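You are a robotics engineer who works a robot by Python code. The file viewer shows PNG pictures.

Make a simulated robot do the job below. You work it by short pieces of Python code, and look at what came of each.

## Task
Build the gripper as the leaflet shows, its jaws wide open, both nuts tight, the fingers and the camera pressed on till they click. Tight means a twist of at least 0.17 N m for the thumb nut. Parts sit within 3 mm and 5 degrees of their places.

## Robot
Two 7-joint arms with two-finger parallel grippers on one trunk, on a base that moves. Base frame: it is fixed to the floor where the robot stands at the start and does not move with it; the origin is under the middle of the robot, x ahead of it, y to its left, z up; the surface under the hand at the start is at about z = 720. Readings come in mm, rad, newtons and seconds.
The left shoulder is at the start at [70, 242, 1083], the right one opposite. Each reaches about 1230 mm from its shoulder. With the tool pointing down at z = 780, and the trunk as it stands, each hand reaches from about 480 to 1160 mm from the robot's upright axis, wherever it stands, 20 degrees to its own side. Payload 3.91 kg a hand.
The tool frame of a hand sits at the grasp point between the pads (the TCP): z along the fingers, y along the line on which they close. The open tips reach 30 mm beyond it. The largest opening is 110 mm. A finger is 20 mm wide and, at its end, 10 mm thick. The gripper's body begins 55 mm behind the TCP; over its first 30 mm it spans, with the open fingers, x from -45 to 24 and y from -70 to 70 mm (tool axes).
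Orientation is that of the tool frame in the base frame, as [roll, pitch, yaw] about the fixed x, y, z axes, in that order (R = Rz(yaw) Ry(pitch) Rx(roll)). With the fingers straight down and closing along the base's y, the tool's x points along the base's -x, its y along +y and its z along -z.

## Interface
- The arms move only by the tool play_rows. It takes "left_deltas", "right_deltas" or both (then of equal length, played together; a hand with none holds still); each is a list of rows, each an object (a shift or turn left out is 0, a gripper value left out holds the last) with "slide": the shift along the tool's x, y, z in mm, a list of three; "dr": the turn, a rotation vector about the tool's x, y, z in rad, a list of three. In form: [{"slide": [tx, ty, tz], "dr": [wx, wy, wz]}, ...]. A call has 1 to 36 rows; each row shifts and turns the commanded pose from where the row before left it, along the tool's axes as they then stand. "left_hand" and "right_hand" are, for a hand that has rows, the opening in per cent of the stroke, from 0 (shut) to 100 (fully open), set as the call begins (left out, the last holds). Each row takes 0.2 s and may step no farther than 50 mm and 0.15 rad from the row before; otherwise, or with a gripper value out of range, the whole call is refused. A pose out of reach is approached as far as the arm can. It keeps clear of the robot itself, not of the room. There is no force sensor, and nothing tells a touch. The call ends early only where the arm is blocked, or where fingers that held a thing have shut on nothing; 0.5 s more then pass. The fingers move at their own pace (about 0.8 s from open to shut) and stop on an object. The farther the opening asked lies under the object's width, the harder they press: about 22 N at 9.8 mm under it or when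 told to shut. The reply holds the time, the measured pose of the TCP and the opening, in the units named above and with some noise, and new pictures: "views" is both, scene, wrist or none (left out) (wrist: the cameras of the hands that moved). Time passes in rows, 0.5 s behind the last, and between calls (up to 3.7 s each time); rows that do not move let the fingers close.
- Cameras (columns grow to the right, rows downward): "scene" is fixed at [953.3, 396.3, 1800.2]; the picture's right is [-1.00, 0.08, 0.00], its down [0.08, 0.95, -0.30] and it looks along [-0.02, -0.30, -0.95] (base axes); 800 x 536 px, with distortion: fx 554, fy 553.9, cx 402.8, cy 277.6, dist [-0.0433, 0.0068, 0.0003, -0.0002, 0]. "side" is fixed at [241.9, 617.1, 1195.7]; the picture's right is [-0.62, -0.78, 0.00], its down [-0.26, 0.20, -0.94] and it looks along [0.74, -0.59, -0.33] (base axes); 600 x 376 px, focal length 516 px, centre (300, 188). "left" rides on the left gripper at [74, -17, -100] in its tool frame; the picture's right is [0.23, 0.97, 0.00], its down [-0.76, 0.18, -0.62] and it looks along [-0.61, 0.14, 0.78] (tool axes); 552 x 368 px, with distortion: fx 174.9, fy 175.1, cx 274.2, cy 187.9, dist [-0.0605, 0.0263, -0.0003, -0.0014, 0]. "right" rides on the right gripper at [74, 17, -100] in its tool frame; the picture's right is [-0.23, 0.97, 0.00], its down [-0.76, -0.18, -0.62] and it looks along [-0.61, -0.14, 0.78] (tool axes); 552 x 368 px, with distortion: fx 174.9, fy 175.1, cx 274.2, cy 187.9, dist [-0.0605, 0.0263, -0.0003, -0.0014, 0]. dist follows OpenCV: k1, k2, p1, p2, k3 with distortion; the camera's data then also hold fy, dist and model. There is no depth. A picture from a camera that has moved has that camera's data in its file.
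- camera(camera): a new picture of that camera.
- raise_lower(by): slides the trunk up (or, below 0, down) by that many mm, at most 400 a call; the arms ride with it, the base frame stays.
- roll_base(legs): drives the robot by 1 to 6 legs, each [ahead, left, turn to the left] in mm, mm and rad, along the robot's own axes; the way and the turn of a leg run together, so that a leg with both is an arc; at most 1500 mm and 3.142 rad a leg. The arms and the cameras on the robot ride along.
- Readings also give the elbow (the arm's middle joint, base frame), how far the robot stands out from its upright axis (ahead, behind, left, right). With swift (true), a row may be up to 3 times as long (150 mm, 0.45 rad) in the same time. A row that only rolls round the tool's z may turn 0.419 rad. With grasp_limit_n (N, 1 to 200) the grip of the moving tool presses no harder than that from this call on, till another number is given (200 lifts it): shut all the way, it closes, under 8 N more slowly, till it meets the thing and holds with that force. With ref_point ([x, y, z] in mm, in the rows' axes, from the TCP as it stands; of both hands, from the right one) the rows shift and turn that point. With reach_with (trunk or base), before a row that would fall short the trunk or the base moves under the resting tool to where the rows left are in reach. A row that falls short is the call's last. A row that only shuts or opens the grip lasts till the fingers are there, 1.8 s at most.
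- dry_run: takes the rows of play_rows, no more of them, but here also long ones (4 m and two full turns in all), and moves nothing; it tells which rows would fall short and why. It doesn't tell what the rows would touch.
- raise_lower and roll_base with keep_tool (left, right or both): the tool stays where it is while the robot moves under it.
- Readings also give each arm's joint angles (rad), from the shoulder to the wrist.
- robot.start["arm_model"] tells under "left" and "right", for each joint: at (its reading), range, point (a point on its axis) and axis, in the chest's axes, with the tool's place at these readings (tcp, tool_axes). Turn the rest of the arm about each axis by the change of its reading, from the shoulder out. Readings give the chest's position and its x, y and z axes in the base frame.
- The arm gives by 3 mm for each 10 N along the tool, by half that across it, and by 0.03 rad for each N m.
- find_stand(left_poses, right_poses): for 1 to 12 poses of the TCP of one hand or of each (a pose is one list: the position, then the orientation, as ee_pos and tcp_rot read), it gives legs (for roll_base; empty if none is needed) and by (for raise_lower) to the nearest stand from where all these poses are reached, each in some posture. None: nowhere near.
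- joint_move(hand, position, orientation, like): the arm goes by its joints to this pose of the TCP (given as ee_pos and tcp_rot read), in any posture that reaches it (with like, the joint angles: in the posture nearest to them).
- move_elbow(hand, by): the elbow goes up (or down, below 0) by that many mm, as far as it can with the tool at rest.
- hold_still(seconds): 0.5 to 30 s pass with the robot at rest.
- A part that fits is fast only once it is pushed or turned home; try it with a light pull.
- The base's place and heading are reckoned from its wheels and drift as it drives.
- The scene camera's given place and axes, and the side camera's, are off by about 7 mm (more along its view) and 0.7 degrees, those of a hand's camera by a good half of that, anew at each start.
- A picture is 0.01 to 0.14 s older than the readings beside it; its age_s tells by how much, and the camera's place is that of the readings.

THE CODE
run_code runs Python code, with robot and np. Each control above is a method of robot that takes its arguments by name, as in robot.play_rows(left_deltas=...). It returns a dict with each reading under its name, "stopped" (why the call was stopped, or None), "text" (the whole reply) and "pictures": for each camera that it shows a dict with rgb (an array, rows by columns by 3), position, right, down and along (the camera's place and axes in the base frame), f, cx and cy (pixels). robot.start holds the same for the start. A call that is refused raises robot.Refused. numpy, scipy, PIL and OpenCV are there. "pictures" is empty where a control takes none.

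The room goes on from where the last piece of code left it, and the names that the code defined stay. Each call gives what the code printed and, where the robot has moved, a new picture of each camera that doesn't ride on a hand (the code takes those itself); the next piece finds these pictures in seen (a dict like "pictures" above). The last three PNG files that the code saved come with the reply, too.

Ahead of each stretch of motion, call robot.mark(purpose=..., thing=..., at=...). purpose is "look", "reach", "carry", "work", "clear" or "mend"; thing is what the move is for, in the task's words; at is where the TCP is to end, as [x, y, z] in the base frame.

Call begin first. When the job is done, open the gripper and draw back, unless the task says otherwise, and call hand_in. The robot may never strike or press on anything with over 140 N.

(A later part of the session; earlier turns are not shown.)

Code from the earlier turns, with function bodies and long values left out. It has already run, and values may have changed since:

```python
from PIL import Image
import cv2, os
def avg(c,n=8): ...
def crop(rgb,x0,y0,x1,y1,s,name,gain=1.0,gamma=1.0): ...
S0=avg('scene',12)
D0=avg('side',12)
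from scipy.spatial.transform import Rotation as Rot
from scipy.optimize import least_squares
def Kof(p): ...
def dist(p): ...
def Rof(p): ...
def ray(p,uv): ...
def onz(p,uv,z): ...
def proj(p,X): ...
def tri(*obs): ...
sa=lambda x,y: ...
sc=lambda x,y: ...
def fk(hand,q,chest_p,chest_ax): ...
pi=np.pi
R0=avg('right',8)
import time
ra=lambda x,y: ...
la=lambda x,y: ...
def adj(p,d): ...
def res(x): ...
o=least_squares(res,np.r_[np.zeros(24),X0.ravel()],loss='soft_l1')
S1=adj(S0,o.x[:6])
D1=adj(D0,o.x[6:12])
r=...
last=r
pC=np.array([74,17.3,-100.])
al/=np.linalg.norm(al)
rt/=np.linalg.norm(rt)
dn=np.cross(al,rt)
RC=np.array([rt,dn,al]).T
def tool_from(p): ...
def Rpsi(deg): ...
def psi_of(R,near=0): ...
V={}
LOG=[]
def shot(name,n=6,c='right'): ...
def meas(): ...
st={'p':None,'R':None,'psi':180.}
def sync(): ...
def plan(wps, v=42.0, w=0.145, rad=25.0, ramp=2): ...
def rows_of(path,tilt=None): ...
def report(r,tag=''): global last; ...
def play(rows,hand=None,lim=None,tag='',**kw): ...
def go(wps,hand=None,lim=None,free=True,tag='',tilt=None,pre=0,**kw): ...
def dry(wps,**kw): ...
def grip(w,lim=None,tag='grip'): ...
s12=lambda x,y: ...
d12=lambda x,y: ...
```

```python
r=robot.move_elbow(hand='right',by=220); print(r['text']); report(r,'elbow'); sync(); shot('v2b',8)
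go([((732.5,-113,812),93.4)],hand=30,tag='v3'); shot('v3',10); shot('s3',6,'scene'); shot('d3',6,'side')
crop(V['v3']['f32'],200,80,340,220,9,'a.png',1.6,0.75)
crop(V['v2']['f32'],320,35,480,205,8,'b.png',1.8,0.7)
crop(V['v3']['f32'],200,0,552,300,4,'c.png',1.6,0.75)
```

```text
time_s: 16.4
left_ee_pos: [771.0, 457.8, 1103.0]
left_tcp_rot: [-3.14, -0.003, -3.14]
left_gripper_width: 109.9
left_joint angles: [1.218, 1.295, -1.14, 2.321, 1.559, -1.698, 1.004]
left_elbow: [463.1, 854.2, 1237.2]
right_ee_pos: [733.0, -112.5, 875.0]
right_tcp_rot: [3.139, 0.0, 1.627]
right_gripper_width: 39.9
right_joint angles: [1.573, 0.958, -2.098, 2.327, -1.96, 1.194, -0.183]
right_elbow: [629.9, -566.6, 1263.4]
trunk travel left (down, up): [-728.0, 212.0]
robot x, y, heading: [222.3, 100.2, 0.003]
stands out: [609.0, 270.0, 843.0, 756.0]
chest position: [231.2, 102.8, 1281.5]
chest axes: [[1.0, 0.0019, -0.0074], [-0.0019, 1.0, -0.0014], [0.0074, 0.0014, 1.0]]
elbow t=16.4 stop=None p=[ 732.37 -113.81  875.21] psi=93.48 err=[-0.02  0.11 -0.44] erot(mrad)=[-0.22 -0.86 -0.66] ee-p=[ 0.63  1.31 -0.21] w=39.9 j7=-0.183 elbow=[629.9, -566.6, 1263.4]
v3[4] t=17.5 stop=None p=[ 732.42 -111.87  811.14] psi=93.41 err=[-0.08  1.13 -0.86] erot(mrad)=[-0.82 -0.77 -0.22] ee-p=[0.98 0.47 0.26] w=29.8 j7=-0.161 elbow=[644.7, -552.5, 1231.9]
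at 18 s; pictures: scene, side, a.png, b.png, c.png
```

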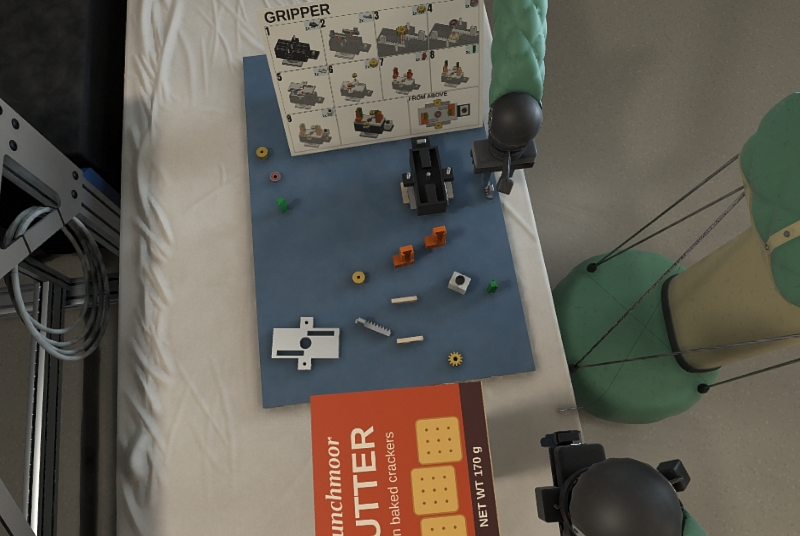

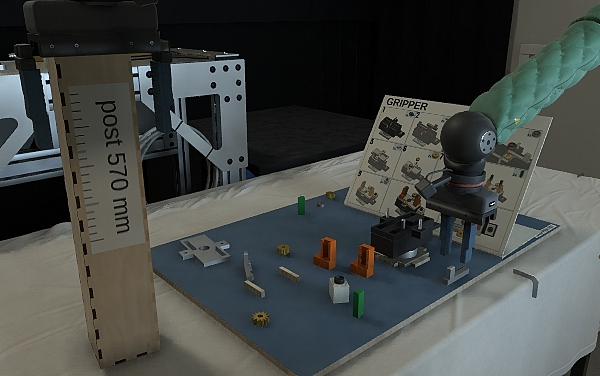

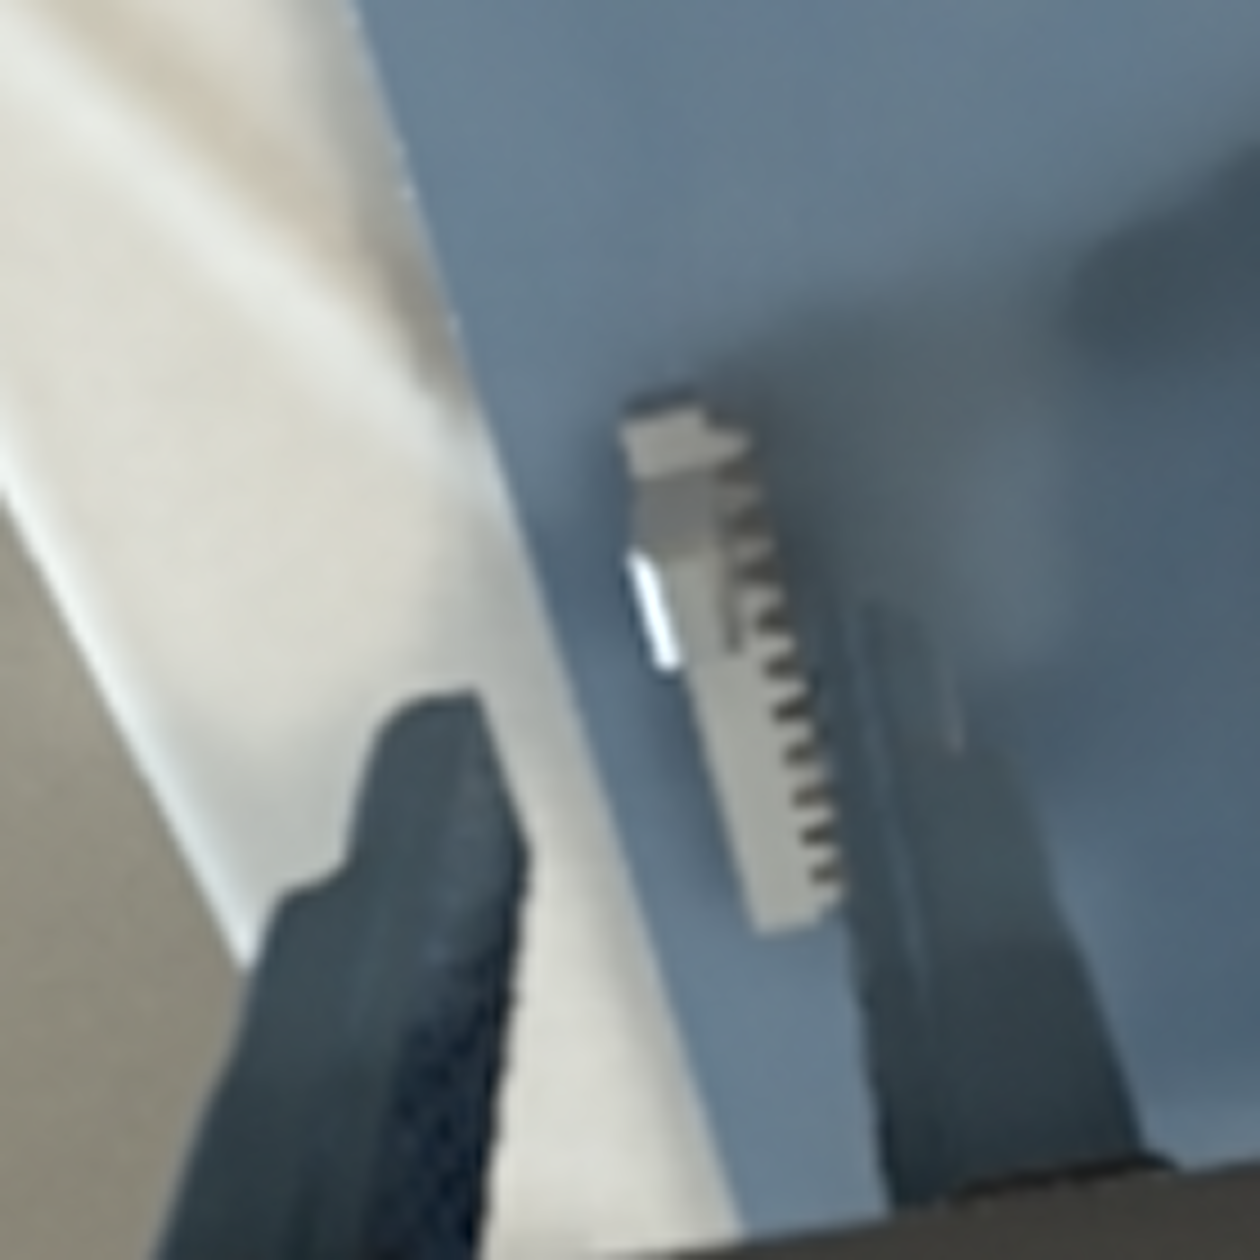

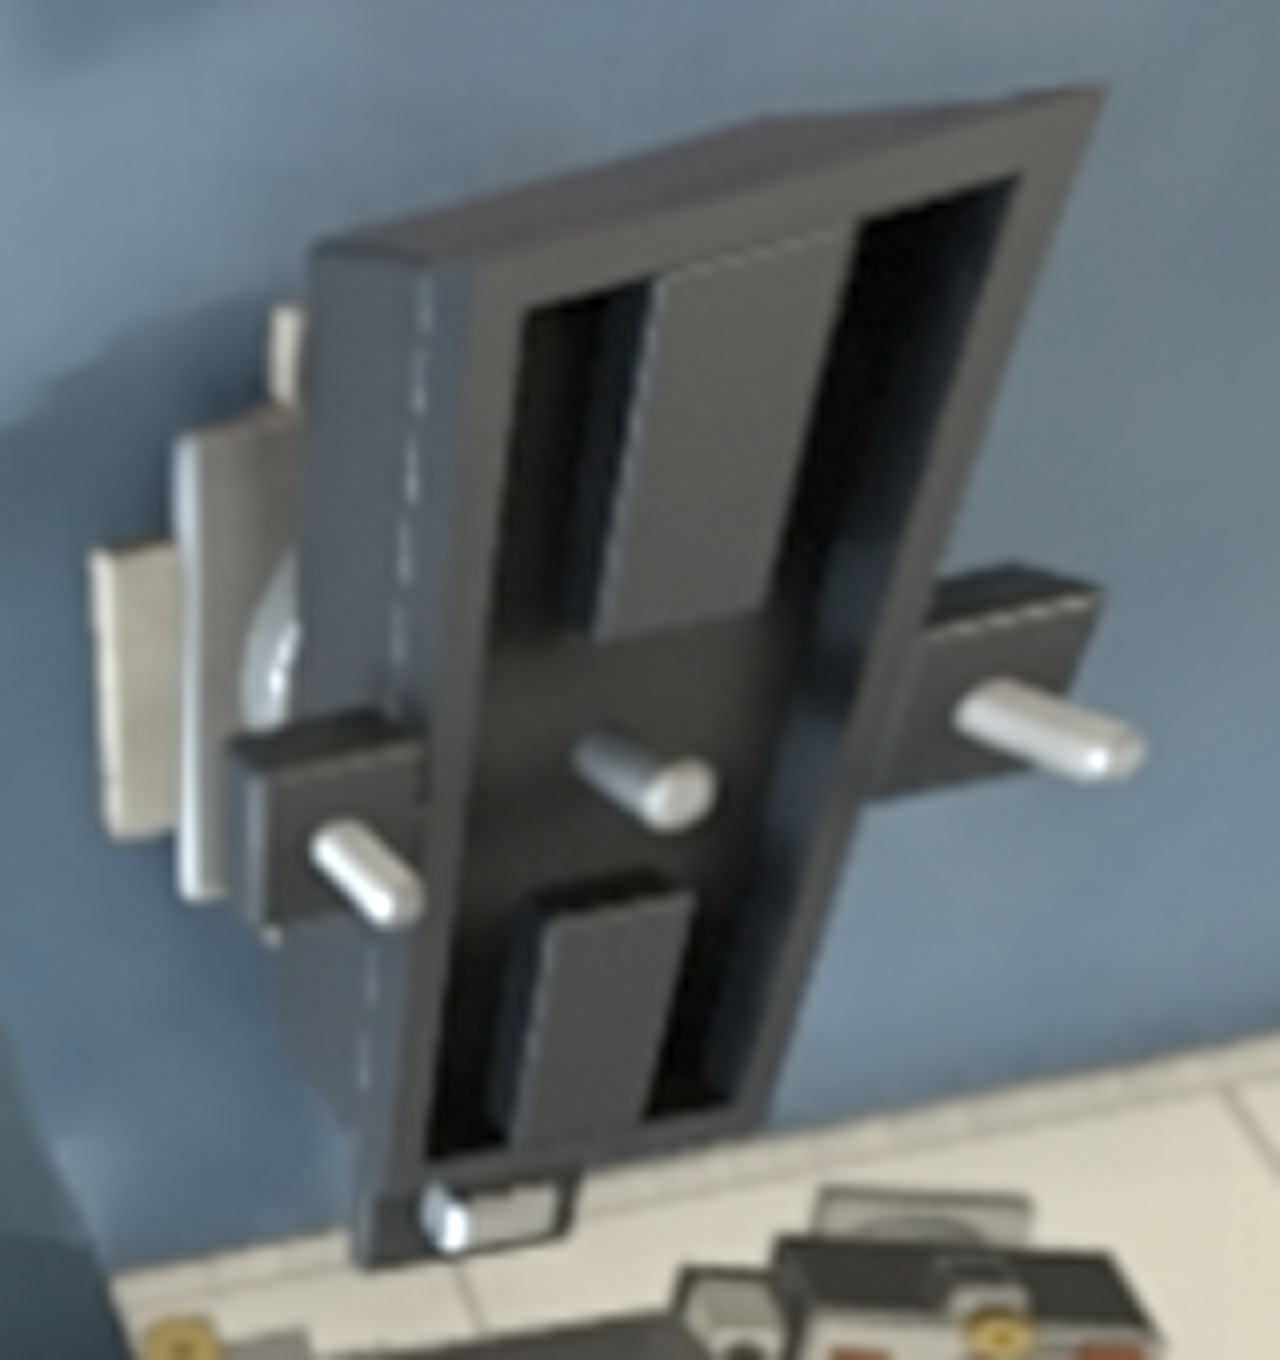

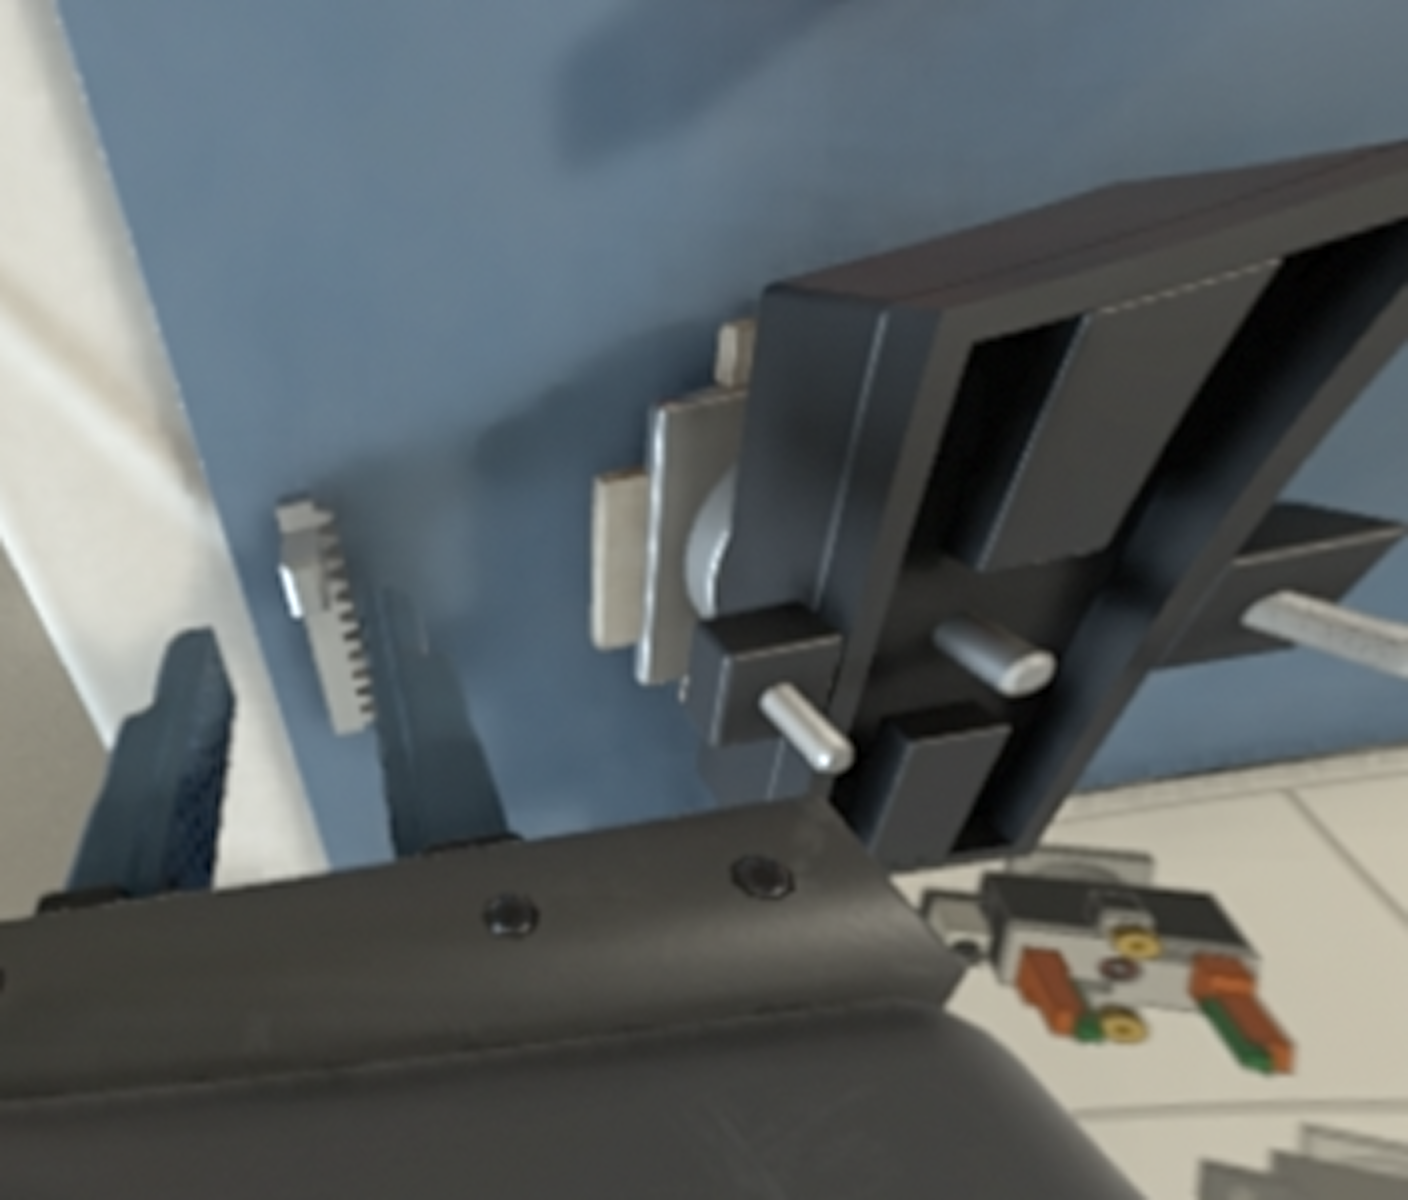

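```python
src=r'''
from scipy.spatial import ConvexHull
from scipy.ndimage import map_coordinates, gaussian_filter
from collections import defaultdict
def box(x0,x1,y0,y1,z0,z1,m=0,e=True): return dict(v=np.array([[x,y,z] for x in(x0,x1) for y in(y0,y1) for z in(z0,z1)],float),m=m,e=e)
def hull(v,m=0,e=True): return dict(v=np.array(v,float),m=m,e=e)
def prism(xy,z0,z1,m=0,e=True): return hull([[x,y,z] for z in(z0,z1) for x,y in xy],m,e)
_A=np.linspace(0,2*np.pi,40,endpoint=False)
def cyl(cx,cy,prof,m=0,e=True): return dict(v=np.vstack([np.c_[cx+r*np.cos(_A),cy+r*np.sin(_A),np.full(len(_A),z)] for r,z in prof]),m=m,e=e)
def topo(v):
    h=ConvexHull(v); E=[]
    for f,(s,nb) in enumerate(zip(h.simplices,h.neighbors)):
        for k in range(3):
            g=nb[k]
            if g>f:
                c=h.equations[f,:3]@h.equations[g,:3]
                if c<0.9999: E.append((s[(k+1)%3],s[(k+2)%3],f,g,c))
    return h.equations,E,np.unique(np.round(h.equations,6),axis=0)
def g6(G,n): return np.array([G.get(f'{n}.{k}',0.) for k in ('x','y','z','a','b','c')])
def s6(G,n,v):
    for k,x in zip(('x','y','z','a','b','c'),v): G[f'{n}.{k}']=float(x)
def rv(d): return cv2.Rodrigues(np.radians(np.array(d,float)))[0]
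def toolpose(G,vn):
    p,R=V[vn]['tool']; d=g6(G,vn); return p+d[:3],rv(d[3:])@R
def campose(G,vn):
    q=V[vn]; c=dict((k,q[k]) for k in('f','cx','cy','fy','dist') if k in q)
    if q['f']<200:
        p,R=toolpose(G,vn); h=g6(G,'he'); c['position']=p+R@(pC+h[:3]); Rc=R@RC@rv(h[3:])
    else:
        h=g6(G,'cs' if q['f']>540 else 'cd'); c['position']=q['position']+h[:3]; Rc=Rof(q)@rv(h[3:])
    c['right'],c['down'],c['along']=Rc.T; return c
def objpose(G,on,vn=None):
    d=g6(G,on); R=rv([0,0,d[5]])@rv([d[3],d[4],0]); p=d[:3]; par=OBJ[on][1]
    if par=='tool':   # frame: tool x, -tool y, up; origin at finger tips
        tp,tR=toolpose(G,V[vn].get('with',vn)); F=tR@np.diag([1,-1,-1.]); return tp+tR[:,2]*30+F@p,F@R
    if par: pp,pR=objpose(G,par,vn); return pp+pR@p,pR@R
    return p,R
def prims(G,on,vn):
    p,R=objpose(G,on,vn); L=OBJ[on][0](G) if on!='fing' else m_fing(G,V[V[vn].get('with',vn)]['w']+G.get(vn+'.w',0))
    return [dict(q,v=q['v']@R.T+p) for q in L]
def cast(o,D,PL):
    T=np.full(len(D),np.inf); N=np.zeros((len(D),3)); I=np.full(len(D),-1)
    for i,pl in enumerate(PL):
        den=D@pl[:,:3].T; num=-(pl[:,:3]@o+pl[:,3]); den=np.where(np.abs(den)<1e-12,1e-12,den); t=num/den
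        te=np.where(den<0,t,-np.inf); k=te.argmax(1); t0=te.max(1); t1=np.where(den>0,t,np.inf).min(1)
        h=(t0<t1)&(t0>0)&(t0<T); T[h]=t0[h]; N[h]=pl[k[h],:3]; I[h]=i
    return T,N,I
BODY=np.zeros((368,552),np.uint8); cv2.fillPoly(BODY,[np.array([[50,368],[110,282],[143,235],[407,196],[445,242],[440,255],[520,368]])],1)
def samples(G,vn,objs,step=1.5):
    c=campose(G,vn); o=c['position']; allp=[]
    for on in objs:
        for i,q in enumerate(prims(G,on,vn)): allp.append((on,i,q,topo(q['v'])))
    PL=[a[3][2] for a in allp]; mat=np.array([hash((a[0],a[2]['m']))%100003 for a in allp]+[-1]); S=[]; X=[]; Tn=[]
    for on,i,q,(eq,E,_) in allp:
        if not q['e']: continue
        v=q['v']; fr=eq[:,:3]@o+eq[:,3]>0
        vc=(v-o)@Rof(c)
        if (vc[:,2]<5).any(): continue
        uv=proj(c,v)
        for a,b,f,g,cs in E:
            if not(fr[f]!=fr[g] or (fr[f] and cs<0.92)): continue
            l=np.linalg.norm(uv[a]-uv[b]); many=len(v)>=40
            if l<(0.1 if many else 1.5) or l>1500: continue
            if many and l<1 and (a%2): continue
            n=max(1,int((l-2)/step)); ts=(np.arange(n)+.5)/n
            if l>4: ts=(1+ts*(l-2))/l
            for t in ts: S.append((on,i,a,b,t)); X.append(v[a]*(1-t)+v[b]*t); Tn.append(v[b]-v[a])
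    if not S: return [],np.zeros((0,2)),np.zeros((0,2))
    X=np.array(X); Tn=np.array(Tn); Tn/=np.linalg.norm(Tn,axis=1)[:,None]
    uv=proj(c,X); t=proj(c,X+Tn*0.05)-uv; t/=np.linalg.norm(t,axis=1)[:,None]+1e-12; n=np.c_[-t[:,1],t[:,0]]
    H,W=V[vn]['rgb'].shape[:2]; D=X-o; L=np.linalg.norm(D,axis=1); D/=L[:,None]
    ok=(uv[:,0]>4)&(uv[:,0]<W-5)&(uv[:,1]>4)&(uv[:,1]<H-5)&(D@c['along']>0.4)
    if c['f']<200: ok&=BODY[np.clip(uv[:,1],0,H-1).astype(int),np.clip(uv[:,0],0,W-1).astype(int)]==0
    ok&=cast(o,D,PL)[0]>L-0.3
    idx=np.where(ok)[0]
    if len(idx)==0: return [],np.zeros((0,2)),np.zeros((0,2))
    uv,n=uv[idx],n[idx]
    Ta,Na,Ia=cast(o,ray(c,uv+n*0.3),PL); Tb,Nb,Ib=cast(o,ray(c,uv-n*0.3),PL)
    with np.errstate(invalid='ignore'): k=(mat[Ia]!=mat[Ib])|((Na*Nb).sum(1)<0.92)|(np.abs(Ta-Tb)>4)
    return [S[i] for i in idx[k]],uv[k],n[k]
def feat(vn):
    q=V[vn]
    if 'ft' not in q: q['ft']=np.stack([gaussian_filter(q['f32'][...,k],0.5) for k in range(3)])
    return q['ft']
def search(vn,uv,n,rng,thr=1.5):
    F=feat(vn); s=np.arange(-rng-.5,rng+.51,0.25); t=np.c_[n[:,1],-n[:,0]]; pr=0
    for a in(-0.7,0,0.7):
        P_=uv[:,None]+n[:,None]*s[None,:,None]+a*t[:,None]
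        pr=pr+np.stack([cv2.remap(F[k].astype(np.float32),P_[...,0].astype(np.float32),P_[...,1].astype(np.float32),cv2.INTER_CUBIC) for k in range(3)],-1)/3
    g=np.linalg.norm(pr[:,4:]-pr[:,:-4],axis=-1)/np.sqrt(3); ss=s[2:-2]
    pk=np.zeros_like(g); m=(g[:,1:-1]>=g[:,2:])&(g[:,1:-1]>g[:,:-2]); pk[:,1:-1]=np.where(m,g[:,1:-1],0)
    k=(pk*np.exp(-0.5*(ss/(0.7*rng))**2)).argmax(1); r=np.arange(len(k)); gm=pk[r,k]; k=np.clip(k,1,len(ss)-2)
    a,b,c=g[r,k-1],g[r,k],g[r,k+1]; d=ss[k]+0.25*np.clip(0.5*(a-c)/(a-2*b+c-1e-9),-1,1)
    return d,np.where(gm>thr,np.minimum(1,gm/6),0)
def fit(G,views,free,rngs=(4,2.5,1.5,1.2),use=None,extra=None,prior=None,verbose=True,sig=0.6):
    names=list(free); x0=np.array([(prior or {}).get(k,G.get(k,0.)) for k in names]); sg=np.array([free[k] for k in names])
    for rng in rngs:
        data=[]
        for vn,objs in views.items():
            S,uv,n=samples(G,vn,objs)
            if not S: continue
            d,w=search(vn,uv,n,rng); m=uv+n*d[:,None]
            for on in objs:
                if use and on not in use: continue
                k=[i for i,s in enumerate(S) if s[0]==on and w[i]>0]
                if not k: continue
                off=np.r_[0,np.cumsum([len(q['v']) for q in prims(G,on,vn)])]
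                data.append((vn,on,np.array([off[S[i][1]]+S[i][2] for i in k]),np.array([off[S[i][1]]+S[i][3] for i in k]),np.array([S[i][4] for i in k])[:,None],m[k],n[k],w[k]))
        def ed(x):
            G.update(zip(names,x)); out=[]; cc={}; vv={}
            for vn,on,a,b,t,m,n,w in data:
                if vn not in cc: cc[vn]=campose(G,vn)
                if on=='fing': v=np.vstack([q['v'] for q in prims(G,on,vn)])
                else:
                    if on not in vv: vv[on]=np.vstack([q['v'] for q in OBJ[on][0](G)])
                    p,R=objpose(G,on,vn); v=vv[on]@R.T+p
                out.append(((proj(cc[vn],v[a]*(1-t)+v[b]*t)-m)*n).sum(1))
            return out
        W0=np.concatenate([d[-1] for d in data]); x=np.array([G.get(k,0.) for k in names])
        for it in range(3):
            r=np.concatenate(ed(x)); W=W0/np.sqrt(1+(r/max(0.35,rng*0.25 if it else rng*.5))**2)/sig
            def f(x):
                e=np.concatenate(ed(x))*W
                return np.r_[e,(x-x0)/sg,extra(G) if extra else []]
            f0=f(x); J=np.array([(f(x+1e-3*np.eye(len(x))[i])-f0)/1e-3 for i in range(len(x))]).T
            x=x-np.linalg.solve(J.T@J,J.T@f0)
        rr=ed(x)
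    sd=np.sqrt(np.diag(np.linalg.inv(J.T@J)))
    if verbose:
        print(' '.join(f'{d[0]}/{d[1]}:{len(r)},{np.sqrt(np.mean(r**2)):.2f}' for d,r in zip(data,rr)))
        print('  '.join(f'{k}={G[k]:.2f}±{s:.2f}' for k,s in zip(names,sd) if verbose==True or k.split('.')[0] not in V))
def show(G,vn,objs,name,box_=None,s=None,gain=1.7,gamma=0.7,ctr=None,half=45,ret=False):
    S,uv,n=samples(G,vn,objs,0.8) if objs else ([],np.zeros((0,2)),0); H,W=V[vn]['rgb'].shape[:2]
    if ctr is not None:
        u=proj(campose(G,vn),objpose(G,ctr,vn)[0] if isinstance(ctr,str) else ctr); box_=(u[0]-half,u[1]-half,u[0]+half,u[1]+half)
    if box_ is None: box_=(*(uv.min(0)-8),*(uv.max(0)+8))
    x0,y0,x1,y1=[int(np.clip(b,0,m)) for b,m in zip(box_,(W,H,W,H))]
    s=s or max(1,int(1000/max(x1-x0,y1-y0)))
    a=cv2.resize(V[vn]['f32'][y0:y1,x0:x1].astype(np.float32),None,fx=s,fy=s,interpolation=cv2.INTER_CUBIC)
    a=(255*np.clip(a*gain/255,0,1)**gamma).astype(np.uint8); cols=[(255,0,0),(0,255,0),(255,0,255),(0,255,255),(255,255,0),(0,80,255)]
    for q,u in zip(S,uv):
        cv2.circle(a,(int(((u[0]-x0+.5)*s-.5)*16),int(((u[1]-y0+.5)*s-.5)*16)),16,cols[objs.index(q[0])%6],-1,cv2.LINE_AA,4)
    if ret: return a
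    Image.fromarray(a).save(name); print(name,vn,'origin',x0,y0,'scale',s)
def tile(ims,name,cols=2):
    h=max(i.shape[0] for i in ims); w=max(i.shape[1] for i in ims); rws=-(-len(ims)//cols); A=np.zeros((h*rws,w*cols,3),np.uint8)
    for k,i in enumerate(ims): A[k//cols*h:k//cols*h+i.shape[0],k%cols*w:k%cols*w+i.shape[1]]=i
    Image.fromarray(A).save(name)
def fr6(n,p=5,a=1,keys='xyzabc'): return {f'{n}.{k}':(p if k in 'xyz' else a) for k in keys}
def m_fing(G,w):
    L=[]; h=w/2+G['f.gap']; hx=G['f.hx']
    for s in(1,-1):
        L.append(box(-hx,hx,s*h,s*(h+2),0,70,0))
        L.append(box(-hx-.01,hx+.01,s*(h+1.),s*(h+11),-0.01,85,0,False))
        L.append(box(-hx-1,hx+1,s*(h+4),s*(h+16),30,85,0,False))
    return L
def m_house(G):
    W,L,wi,li,bw,bl,D=[G['h.'+k] for k in('W','L','wi','li','bw','bl','D')]
    P_=[box(-W,W,-L,L,-G['h.H'],-D)]
    for s in(1,-1):
        P_+=[box(s*wi,s*W,-L,L,-D,0),box(-wi,wi,s*li,s*L,-D,0),box(-bw,bw,s*bl,s*li,-D,G['h.bz']),
             box(s*W,s*G['h.ex'],-G['h.ey'],G['h.ey'],-G['h.ez'],0),
             cyl(s*G['h.sx'],0,[(G['h.sr'],0),(G['h.sr'],G['h.sz']-2),(G['h.sr']-1.5,G['h.sz'])],1)]
    P_.append(cyl(0,0,[(G['h.ar'],-D),(G['h.ar'],G['h.az']-1.5),(G['h.ar']-1.2,G['h.az'])],1))
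    return P_
def lugp(hx,y0,y1,z0,z1,cx,cy,cz,m=0,x=0):
    return hull([[x+sx*hx,y,z] for sx in(1,-1) for y in(y0,y1) for z in(z0,z1-cz)]+[[x+sx*(hx-cx),y,z1] for sx in(1,-1) for y in(y0+cy,y1-cy)],m)
def m_rack(G):  # origin under lug centre, +x teeth, +y lug end
    g=lambda k:G['r.'+k]
    P_=[box(g('x0'),g('x1'),g('y0'),g('y1'),0,g('h')),lugp(g('lx'),-g('ly'),g('ly'),g('h'),g('lz'),g('cx'),g('cy'),g('cz'))]
    for i in range(11):
        y=g('t0')-i*g('p'); P_.append(prism([(g('x1'),y-g('tb')),(g('x1'),y+g('tb')),(g('x2'),y+g('tt')),(g('x2'),y-g('tt'))],0,g('h')))
    return P_
'''
open('lib.py','w').write(src); exec(src)
OBJ={'H':(m_house,None),'fing':(None,'tool'),'R1':(m_rack,None)}
G={'f.gap':0,'f.hx':10}
G.update({'h.'+k:v for k,v in dict(W=28.5,L=63,wi=23,li=57.5,bw=9.5,bl=19,D=11,H=48,bz=0,ex=50,ey=10,ez=14,sx=40.3,sr=3,sz=22,ar=4,az=9).items()})
G.update({'r.'+k:v for k,v in dict(x0=-4,x1=4,x2=8.5,y0=-60,y1=13,h=10,lx=4,ly=7,lz=33,cx=2,cy=1.5,cz=2,t0=8.5,p=6.283,tb=2.4,tt=0.7).items()})
s6(G,'H',[863.5,-130.5,802,0,0,3.0]); s6(G,'R1',[732.5,-113.2,732,0,0,3.4])
s6(G,'cs',o.x[:6]*[1,1,1,57.3,57.3,57.3]); s6(G,'cd',o.x[6:12]*[1,1,1,57.3,57.3,57.3]); V['s0']=S0; V['d0']=D0
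tile([show(G,v,['H','R1','fing'],'',(190,20,552,240),3,ret=True) for v in('v2','v3')],'a.png',1)
tile([show(G,v,['H','R1','fing'],'',(150,60,420,240),4,ret=True) for v in('v0','v1')],'b.png',1)
```

```text
at 18 s; pictures: a.png, b.png
```

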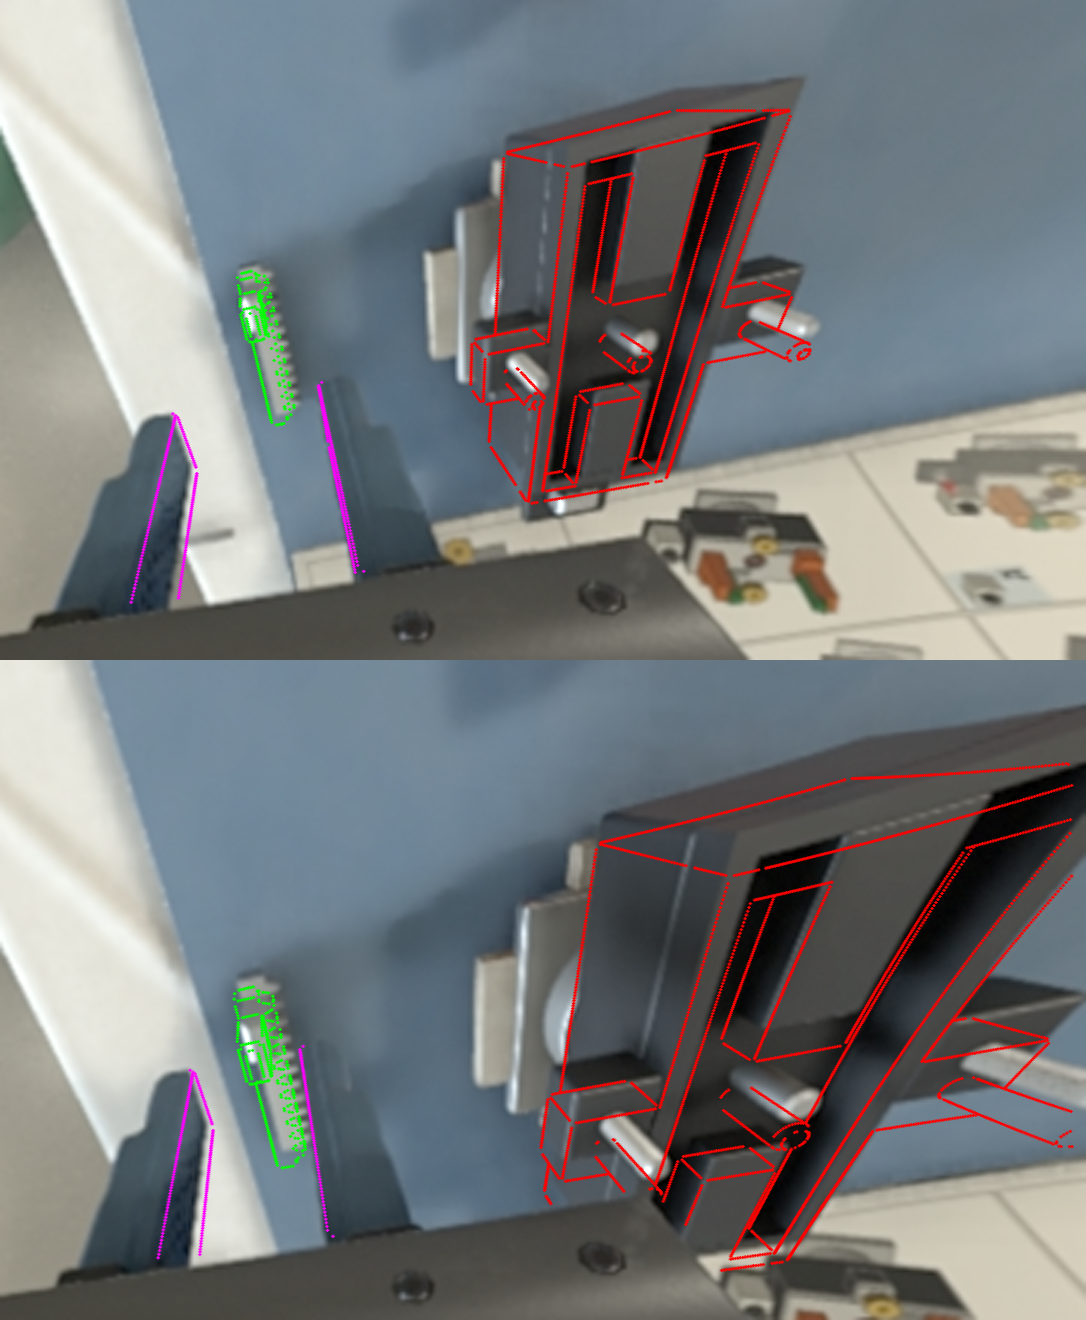

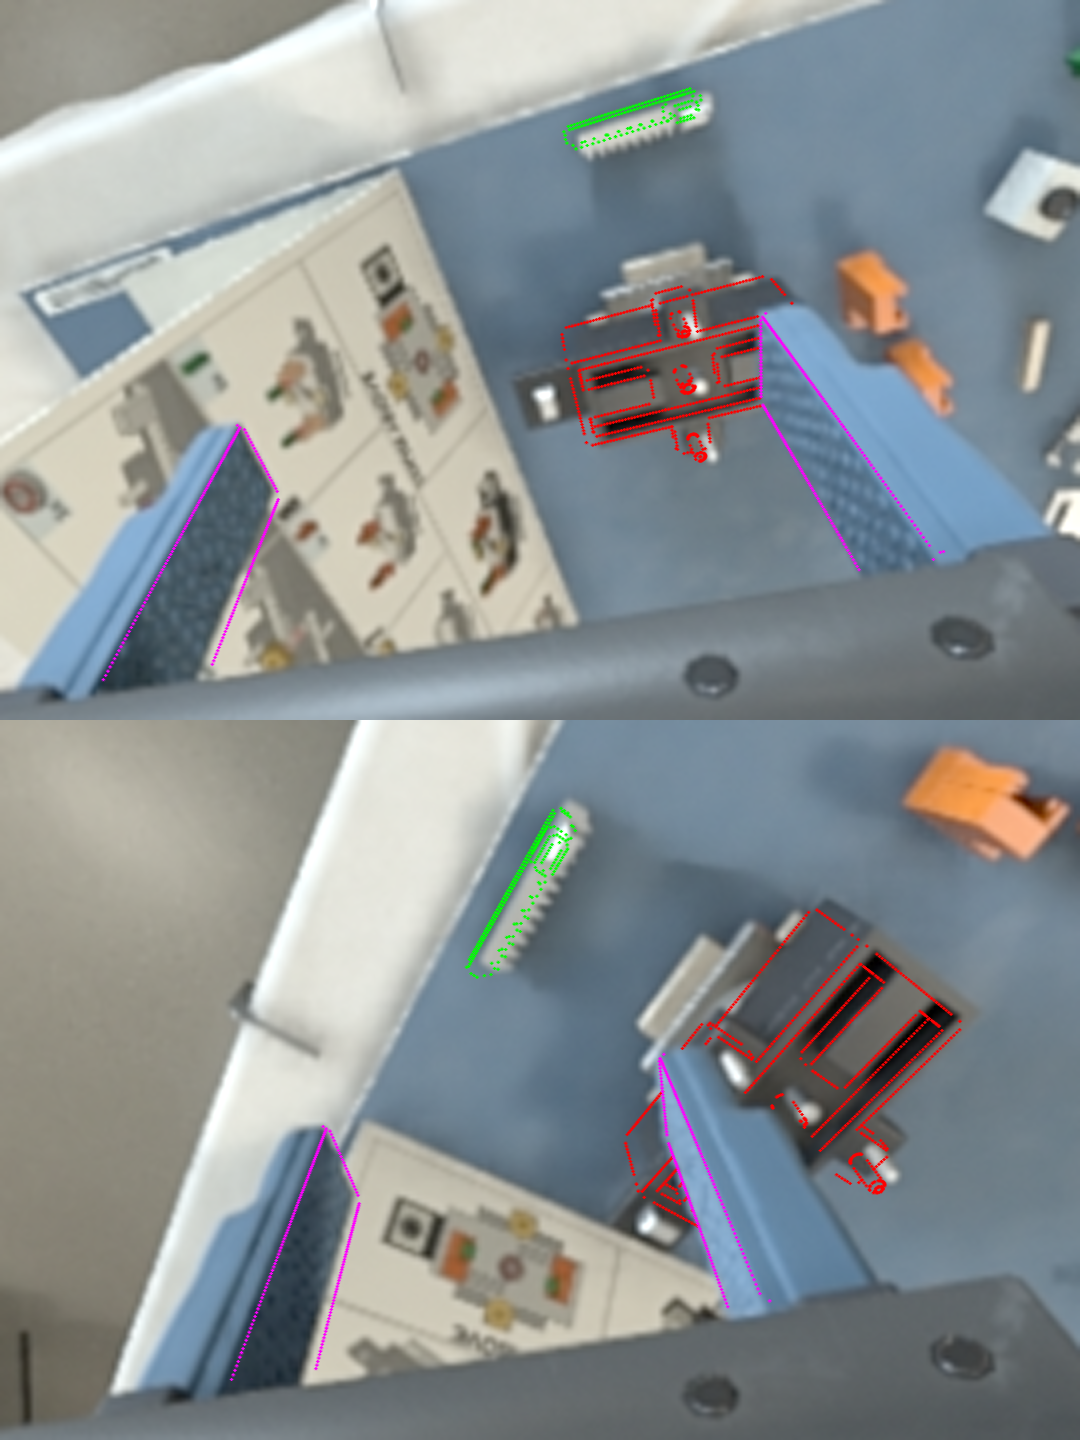

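```python
def pnp(G,on,obs,free):
    names=list(free); x0=np.array([G.get(k,0.) for k in names])
    def f(x):
        G.update(zip(names,x)); r=[]
        for vn,X,uv in obs:
            p,R=objpose(G,on,vn); r+=list(proj(campose(G,vn),R@np.array(X,float)+p)-uv)
        return np.r_[r,(x-x0)/np.array([free[k] for k in names])]
    o=least_squares(f,x0); f(o.x); print(dict(zip(names,o.x.round(2).tolist())),round(o.cost,2))
px=lambda x0,y0,s:(lambda x,y:np.array([x0+(x+.5)/s-.5,y0+(y+.5)/s-.5]))
b=px(320,35,8); c=px(200,0,4)
pnp(G,'H',[('v2',(28.5,63,0),b(1108,85)),('v2',(-28.5,63,0),b(478,268)),('v2',(-23,-57.5,0),b(425,1162)),('v2',(28.5,-63,0),b(768,1130)),('v3',(-28.5,63,0),c(945,310)),('v3',(9.5,-19,0),c(1010,725)),('v3',(-9.5,19,0),c(980,572))],fr6('H',10,3,'xyzc'))
G['R1.x']+=2.5; G['R1.y']+=5
HV=['v0','v1','v2','v2b','v3']
free={**fr6('H',10,3,'xyzc'),**fr6('he',3,0.4),'f.gap':0.5,'f.hx':0.5,**{'h.'+k:1.5 for k in 'W L wi li bw bl D H ex ey ez sx sr sz ar az'.split()}}
for v in HV: free.update(fr6(v,0.4,0.08))
t=time.time()
fit(G,{v:['H','fing'] for v in HV},free); print(time.time()-t)
tile([show(G,v,['H','R1','fing'],'',(190,20,552,240),3,ret=True) for v in('v2','v3')],'a.png',1)
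```

```text
{'H.x': 864.83, 'H.y': -123.93, 'H.z': 800.36, 'H.c': 3.85} 7.62
v0/H:357,0.33 v0/fing:189,0.26 v1/H:438,0.35 v1/fing:141,0.25 v2/H:942,0.32 v2/fing:160,0.34 v2b/H:970,0.32 v2b/fing:160,0.33 v3/H:1196,0.43 v3/fing:108,0.34
H.x=865.55±0.44  H.y=-125.12±0.35  H.z=801.89±0.67  H.c=3.33±0.09  he.x=-1.22±0.15  he.y=2.27±0.15  he.z=-1.98±0.29  he.a=0.31±0.05  he.b=-0.57±0.06  he.c=0.26±0.07  f.gap=0.49±0.05  f.hx=9.56±0.05  h.W=29.06±0.10  h.L=63.02±0.20  h.wi=23.58±0.08  h.li=57.89±0.19  h.bw=9.68±0.05  h.bl=18.89±0.10  h.D=9.88±0.12  h.H=47.21±0.26  h.ex=49.96±0.17  h.ey=11.44±0.06  h.ez=14.81±0.19  h.sx=39.86±0.13  h.sr=2.97±0.03  h.sz=20.90±0.12  h.ar=4.08±0.05  h.az=8.07±0.09  v0.x=-0.03±0.34  v0.y=-0.18±0.35  v0.z=0.00±0.37  v0.a=-0.02±0.07  v0.b=-0.01±0.06  v0.c=-0.00±0.07  v1.x=-0.10±0.29  v1.y=-0.30±0.28  v1.z=-0.00±0.34  v1.a=-0.06±0.07  v1.b=0.00±0.07  v1.c=0.00±0.07  v2.x=0.20±0.23  v2.y=0.43±0.25  v2.z=-0.40±0.27  v2.a=0.10±0.06  v2.b=0.03±0.06  v2.c=-0.03±0.06  v2b.x=0.08±0.23  v2b.y=0.30±0.25  v2b.z=-0.27±0.27  v2b.a=0.03±0.06  v2b.b=0.03±0.06  v2b.c=0.02±0.06  v3.x=-0.15±0.22  v3.y=-0.24±0.24  v3.z=0.66±0.30  v3.a=0.01±0.05  v3.b=-0.04±0.06  v3.c=0.01±0.05
2.849187135696411
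at 18 s; pictures: a.png
```

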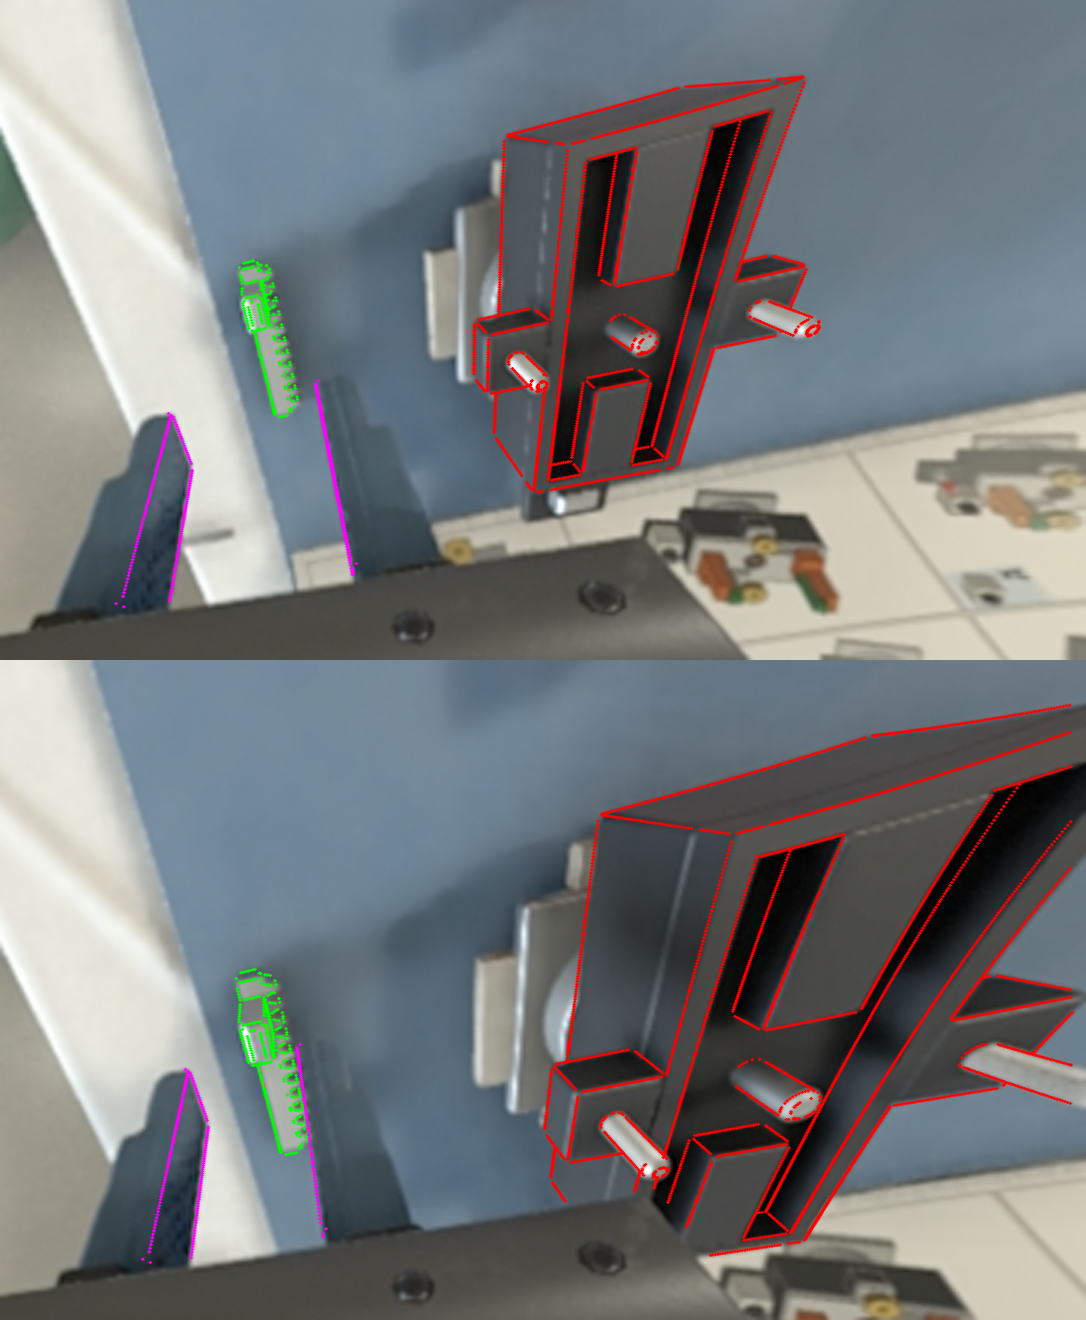

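```python
free={**fr6('R1',3,3,'xyzc'),**{'r.'+k:1.0 for k in 'x0 x1 x2 y0 y1 h lx ly lz cx cz t0'.split()},'r.p':0.1}
fit(G,{v:['R1','fing'] for v in HV},free,use=['R1'],rngs=(2,1.5,1.2,1))
tile([show(G,v,['R1'],'',s=14,ret=True) for v in('v2','v3')]+[show(G,'v3',[],'',(260,115,302,192),s=14,ret=True)],'a.png',3)
```

```text
v0/R1:76,0.46 v1/R1:110,0.40 v2/R1:119,0.36 v2b/R1:117,0.29 v3/R1:129,0.31
R1.x=734.90±0.10  R1.y=-107.92±0.23  R1.z=732.02±0.59  R1.c=3.65±0.18  r.x0=-3.91±0.16  r.x1=5.56±0.18  r.x2=9.09±0.20  r.y0=-59.04±0.39  r.y1=12.87±0.25  r.h=9.12±0.54  r.lx=3.73±0.11  r.ly=6.47±0.17  r.lz=33.06±0.73  r.cx=2.37±0.22  r.cz=1.82±0.73  r.t0=8.00±0.26  r.p=6.29±0.03
at 18 s; pictures: a.png
```

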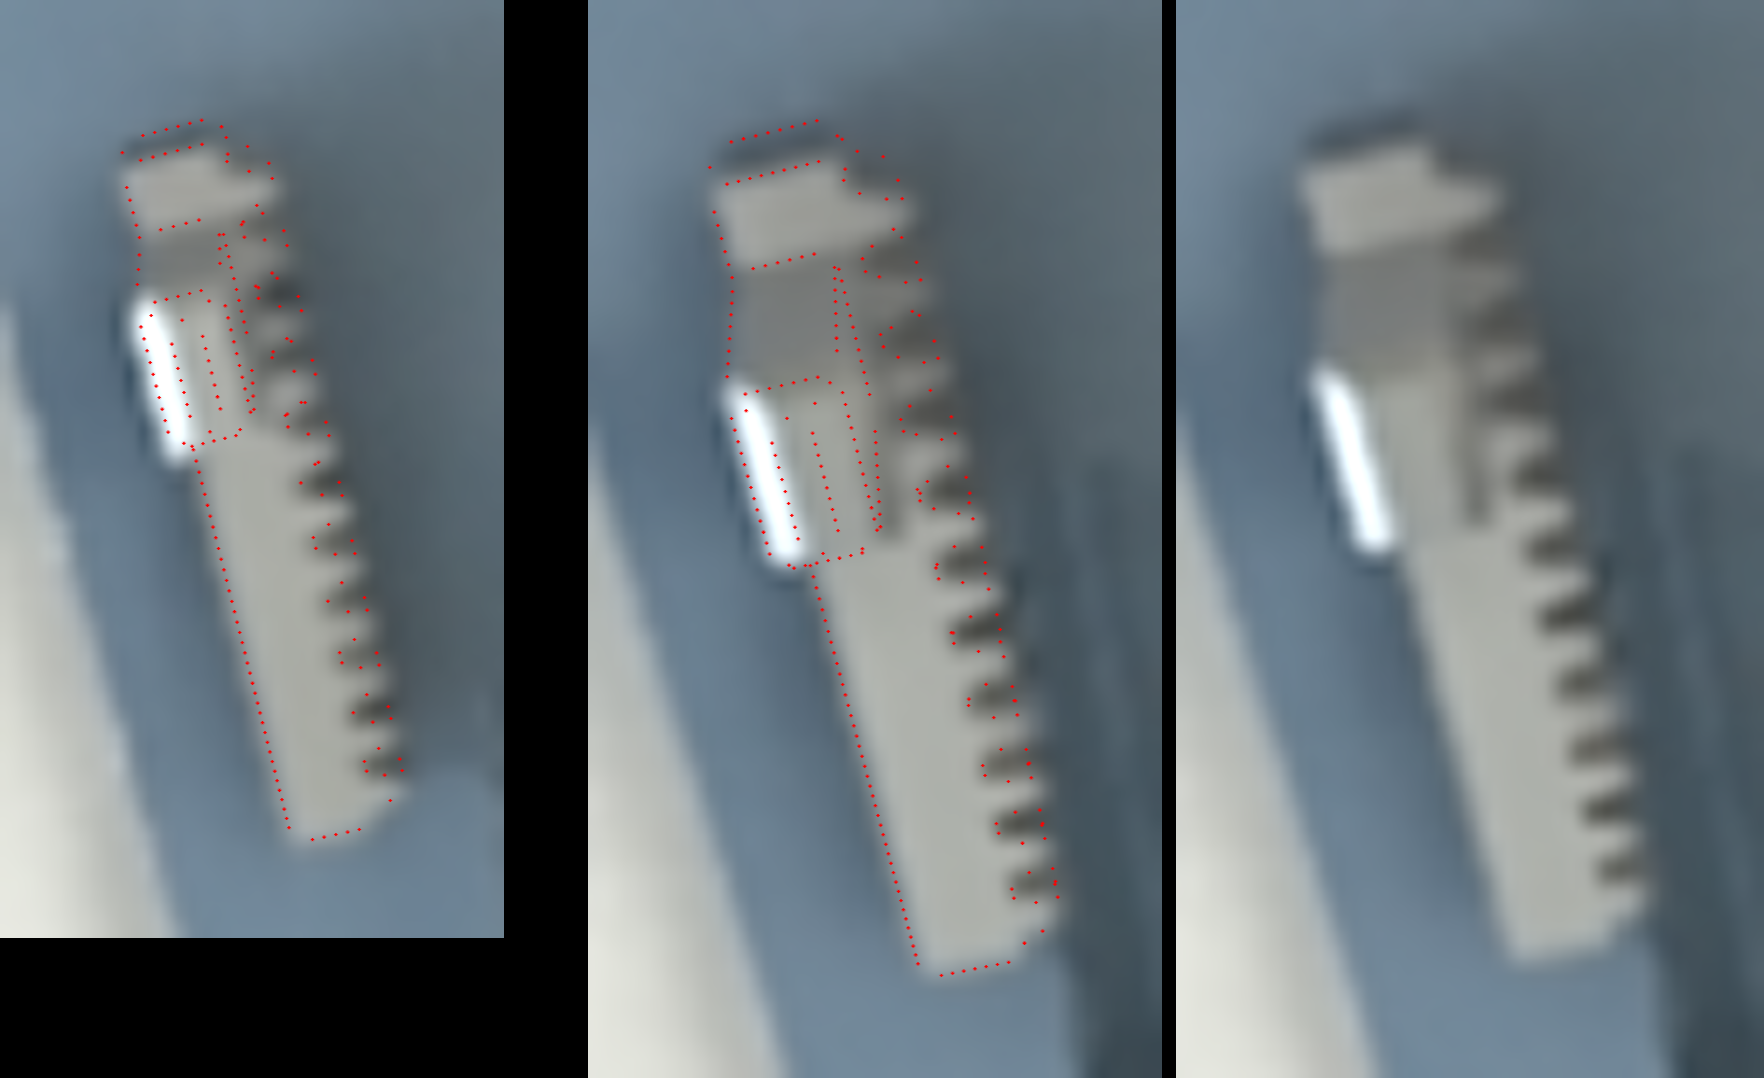

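```python
robot.mark(purpose="reach",thing="first rack",at=[735,-107.8,776.5])
go([((735.05,-107.7,797),93.6),((735.05,-107.7,776),93.6)],hand=24,tag='down',v=25); shot('v4',8)
grip(0); sync(); shot('v5',10)
tile([show(G,v,['R1','fing'],'',(235,130,335,225),s=8,ret=True) for v in('v4','v5')],'a.png',2)
```

```text
down[4] t=18.9 stop=None p=[ 733.62 -107.64  775.47] psi=93.37 err=[-1.43  0.06 -0.53] erot(mrad)=[0.35 4.54 4.01] ee-p=[1.98 0.84 0.53] w=24.1 j7=-0.148 elbow=[654.7, -537.0, 1216.0]
grip t=19.7 stop=None p=[ 733.57 -107.78  775.48] psi=93.37 err=[-0.05 -0.14  0.01] erot(mrad)=[ 0.64 -1.39 -0.08] ee-p=[2.03 0.88 0.52] w=8.1 j7=-0.148 elbow=[655.3, -539.8, 1216.0]
at 20 s; pictures: scene, side, a.png
```

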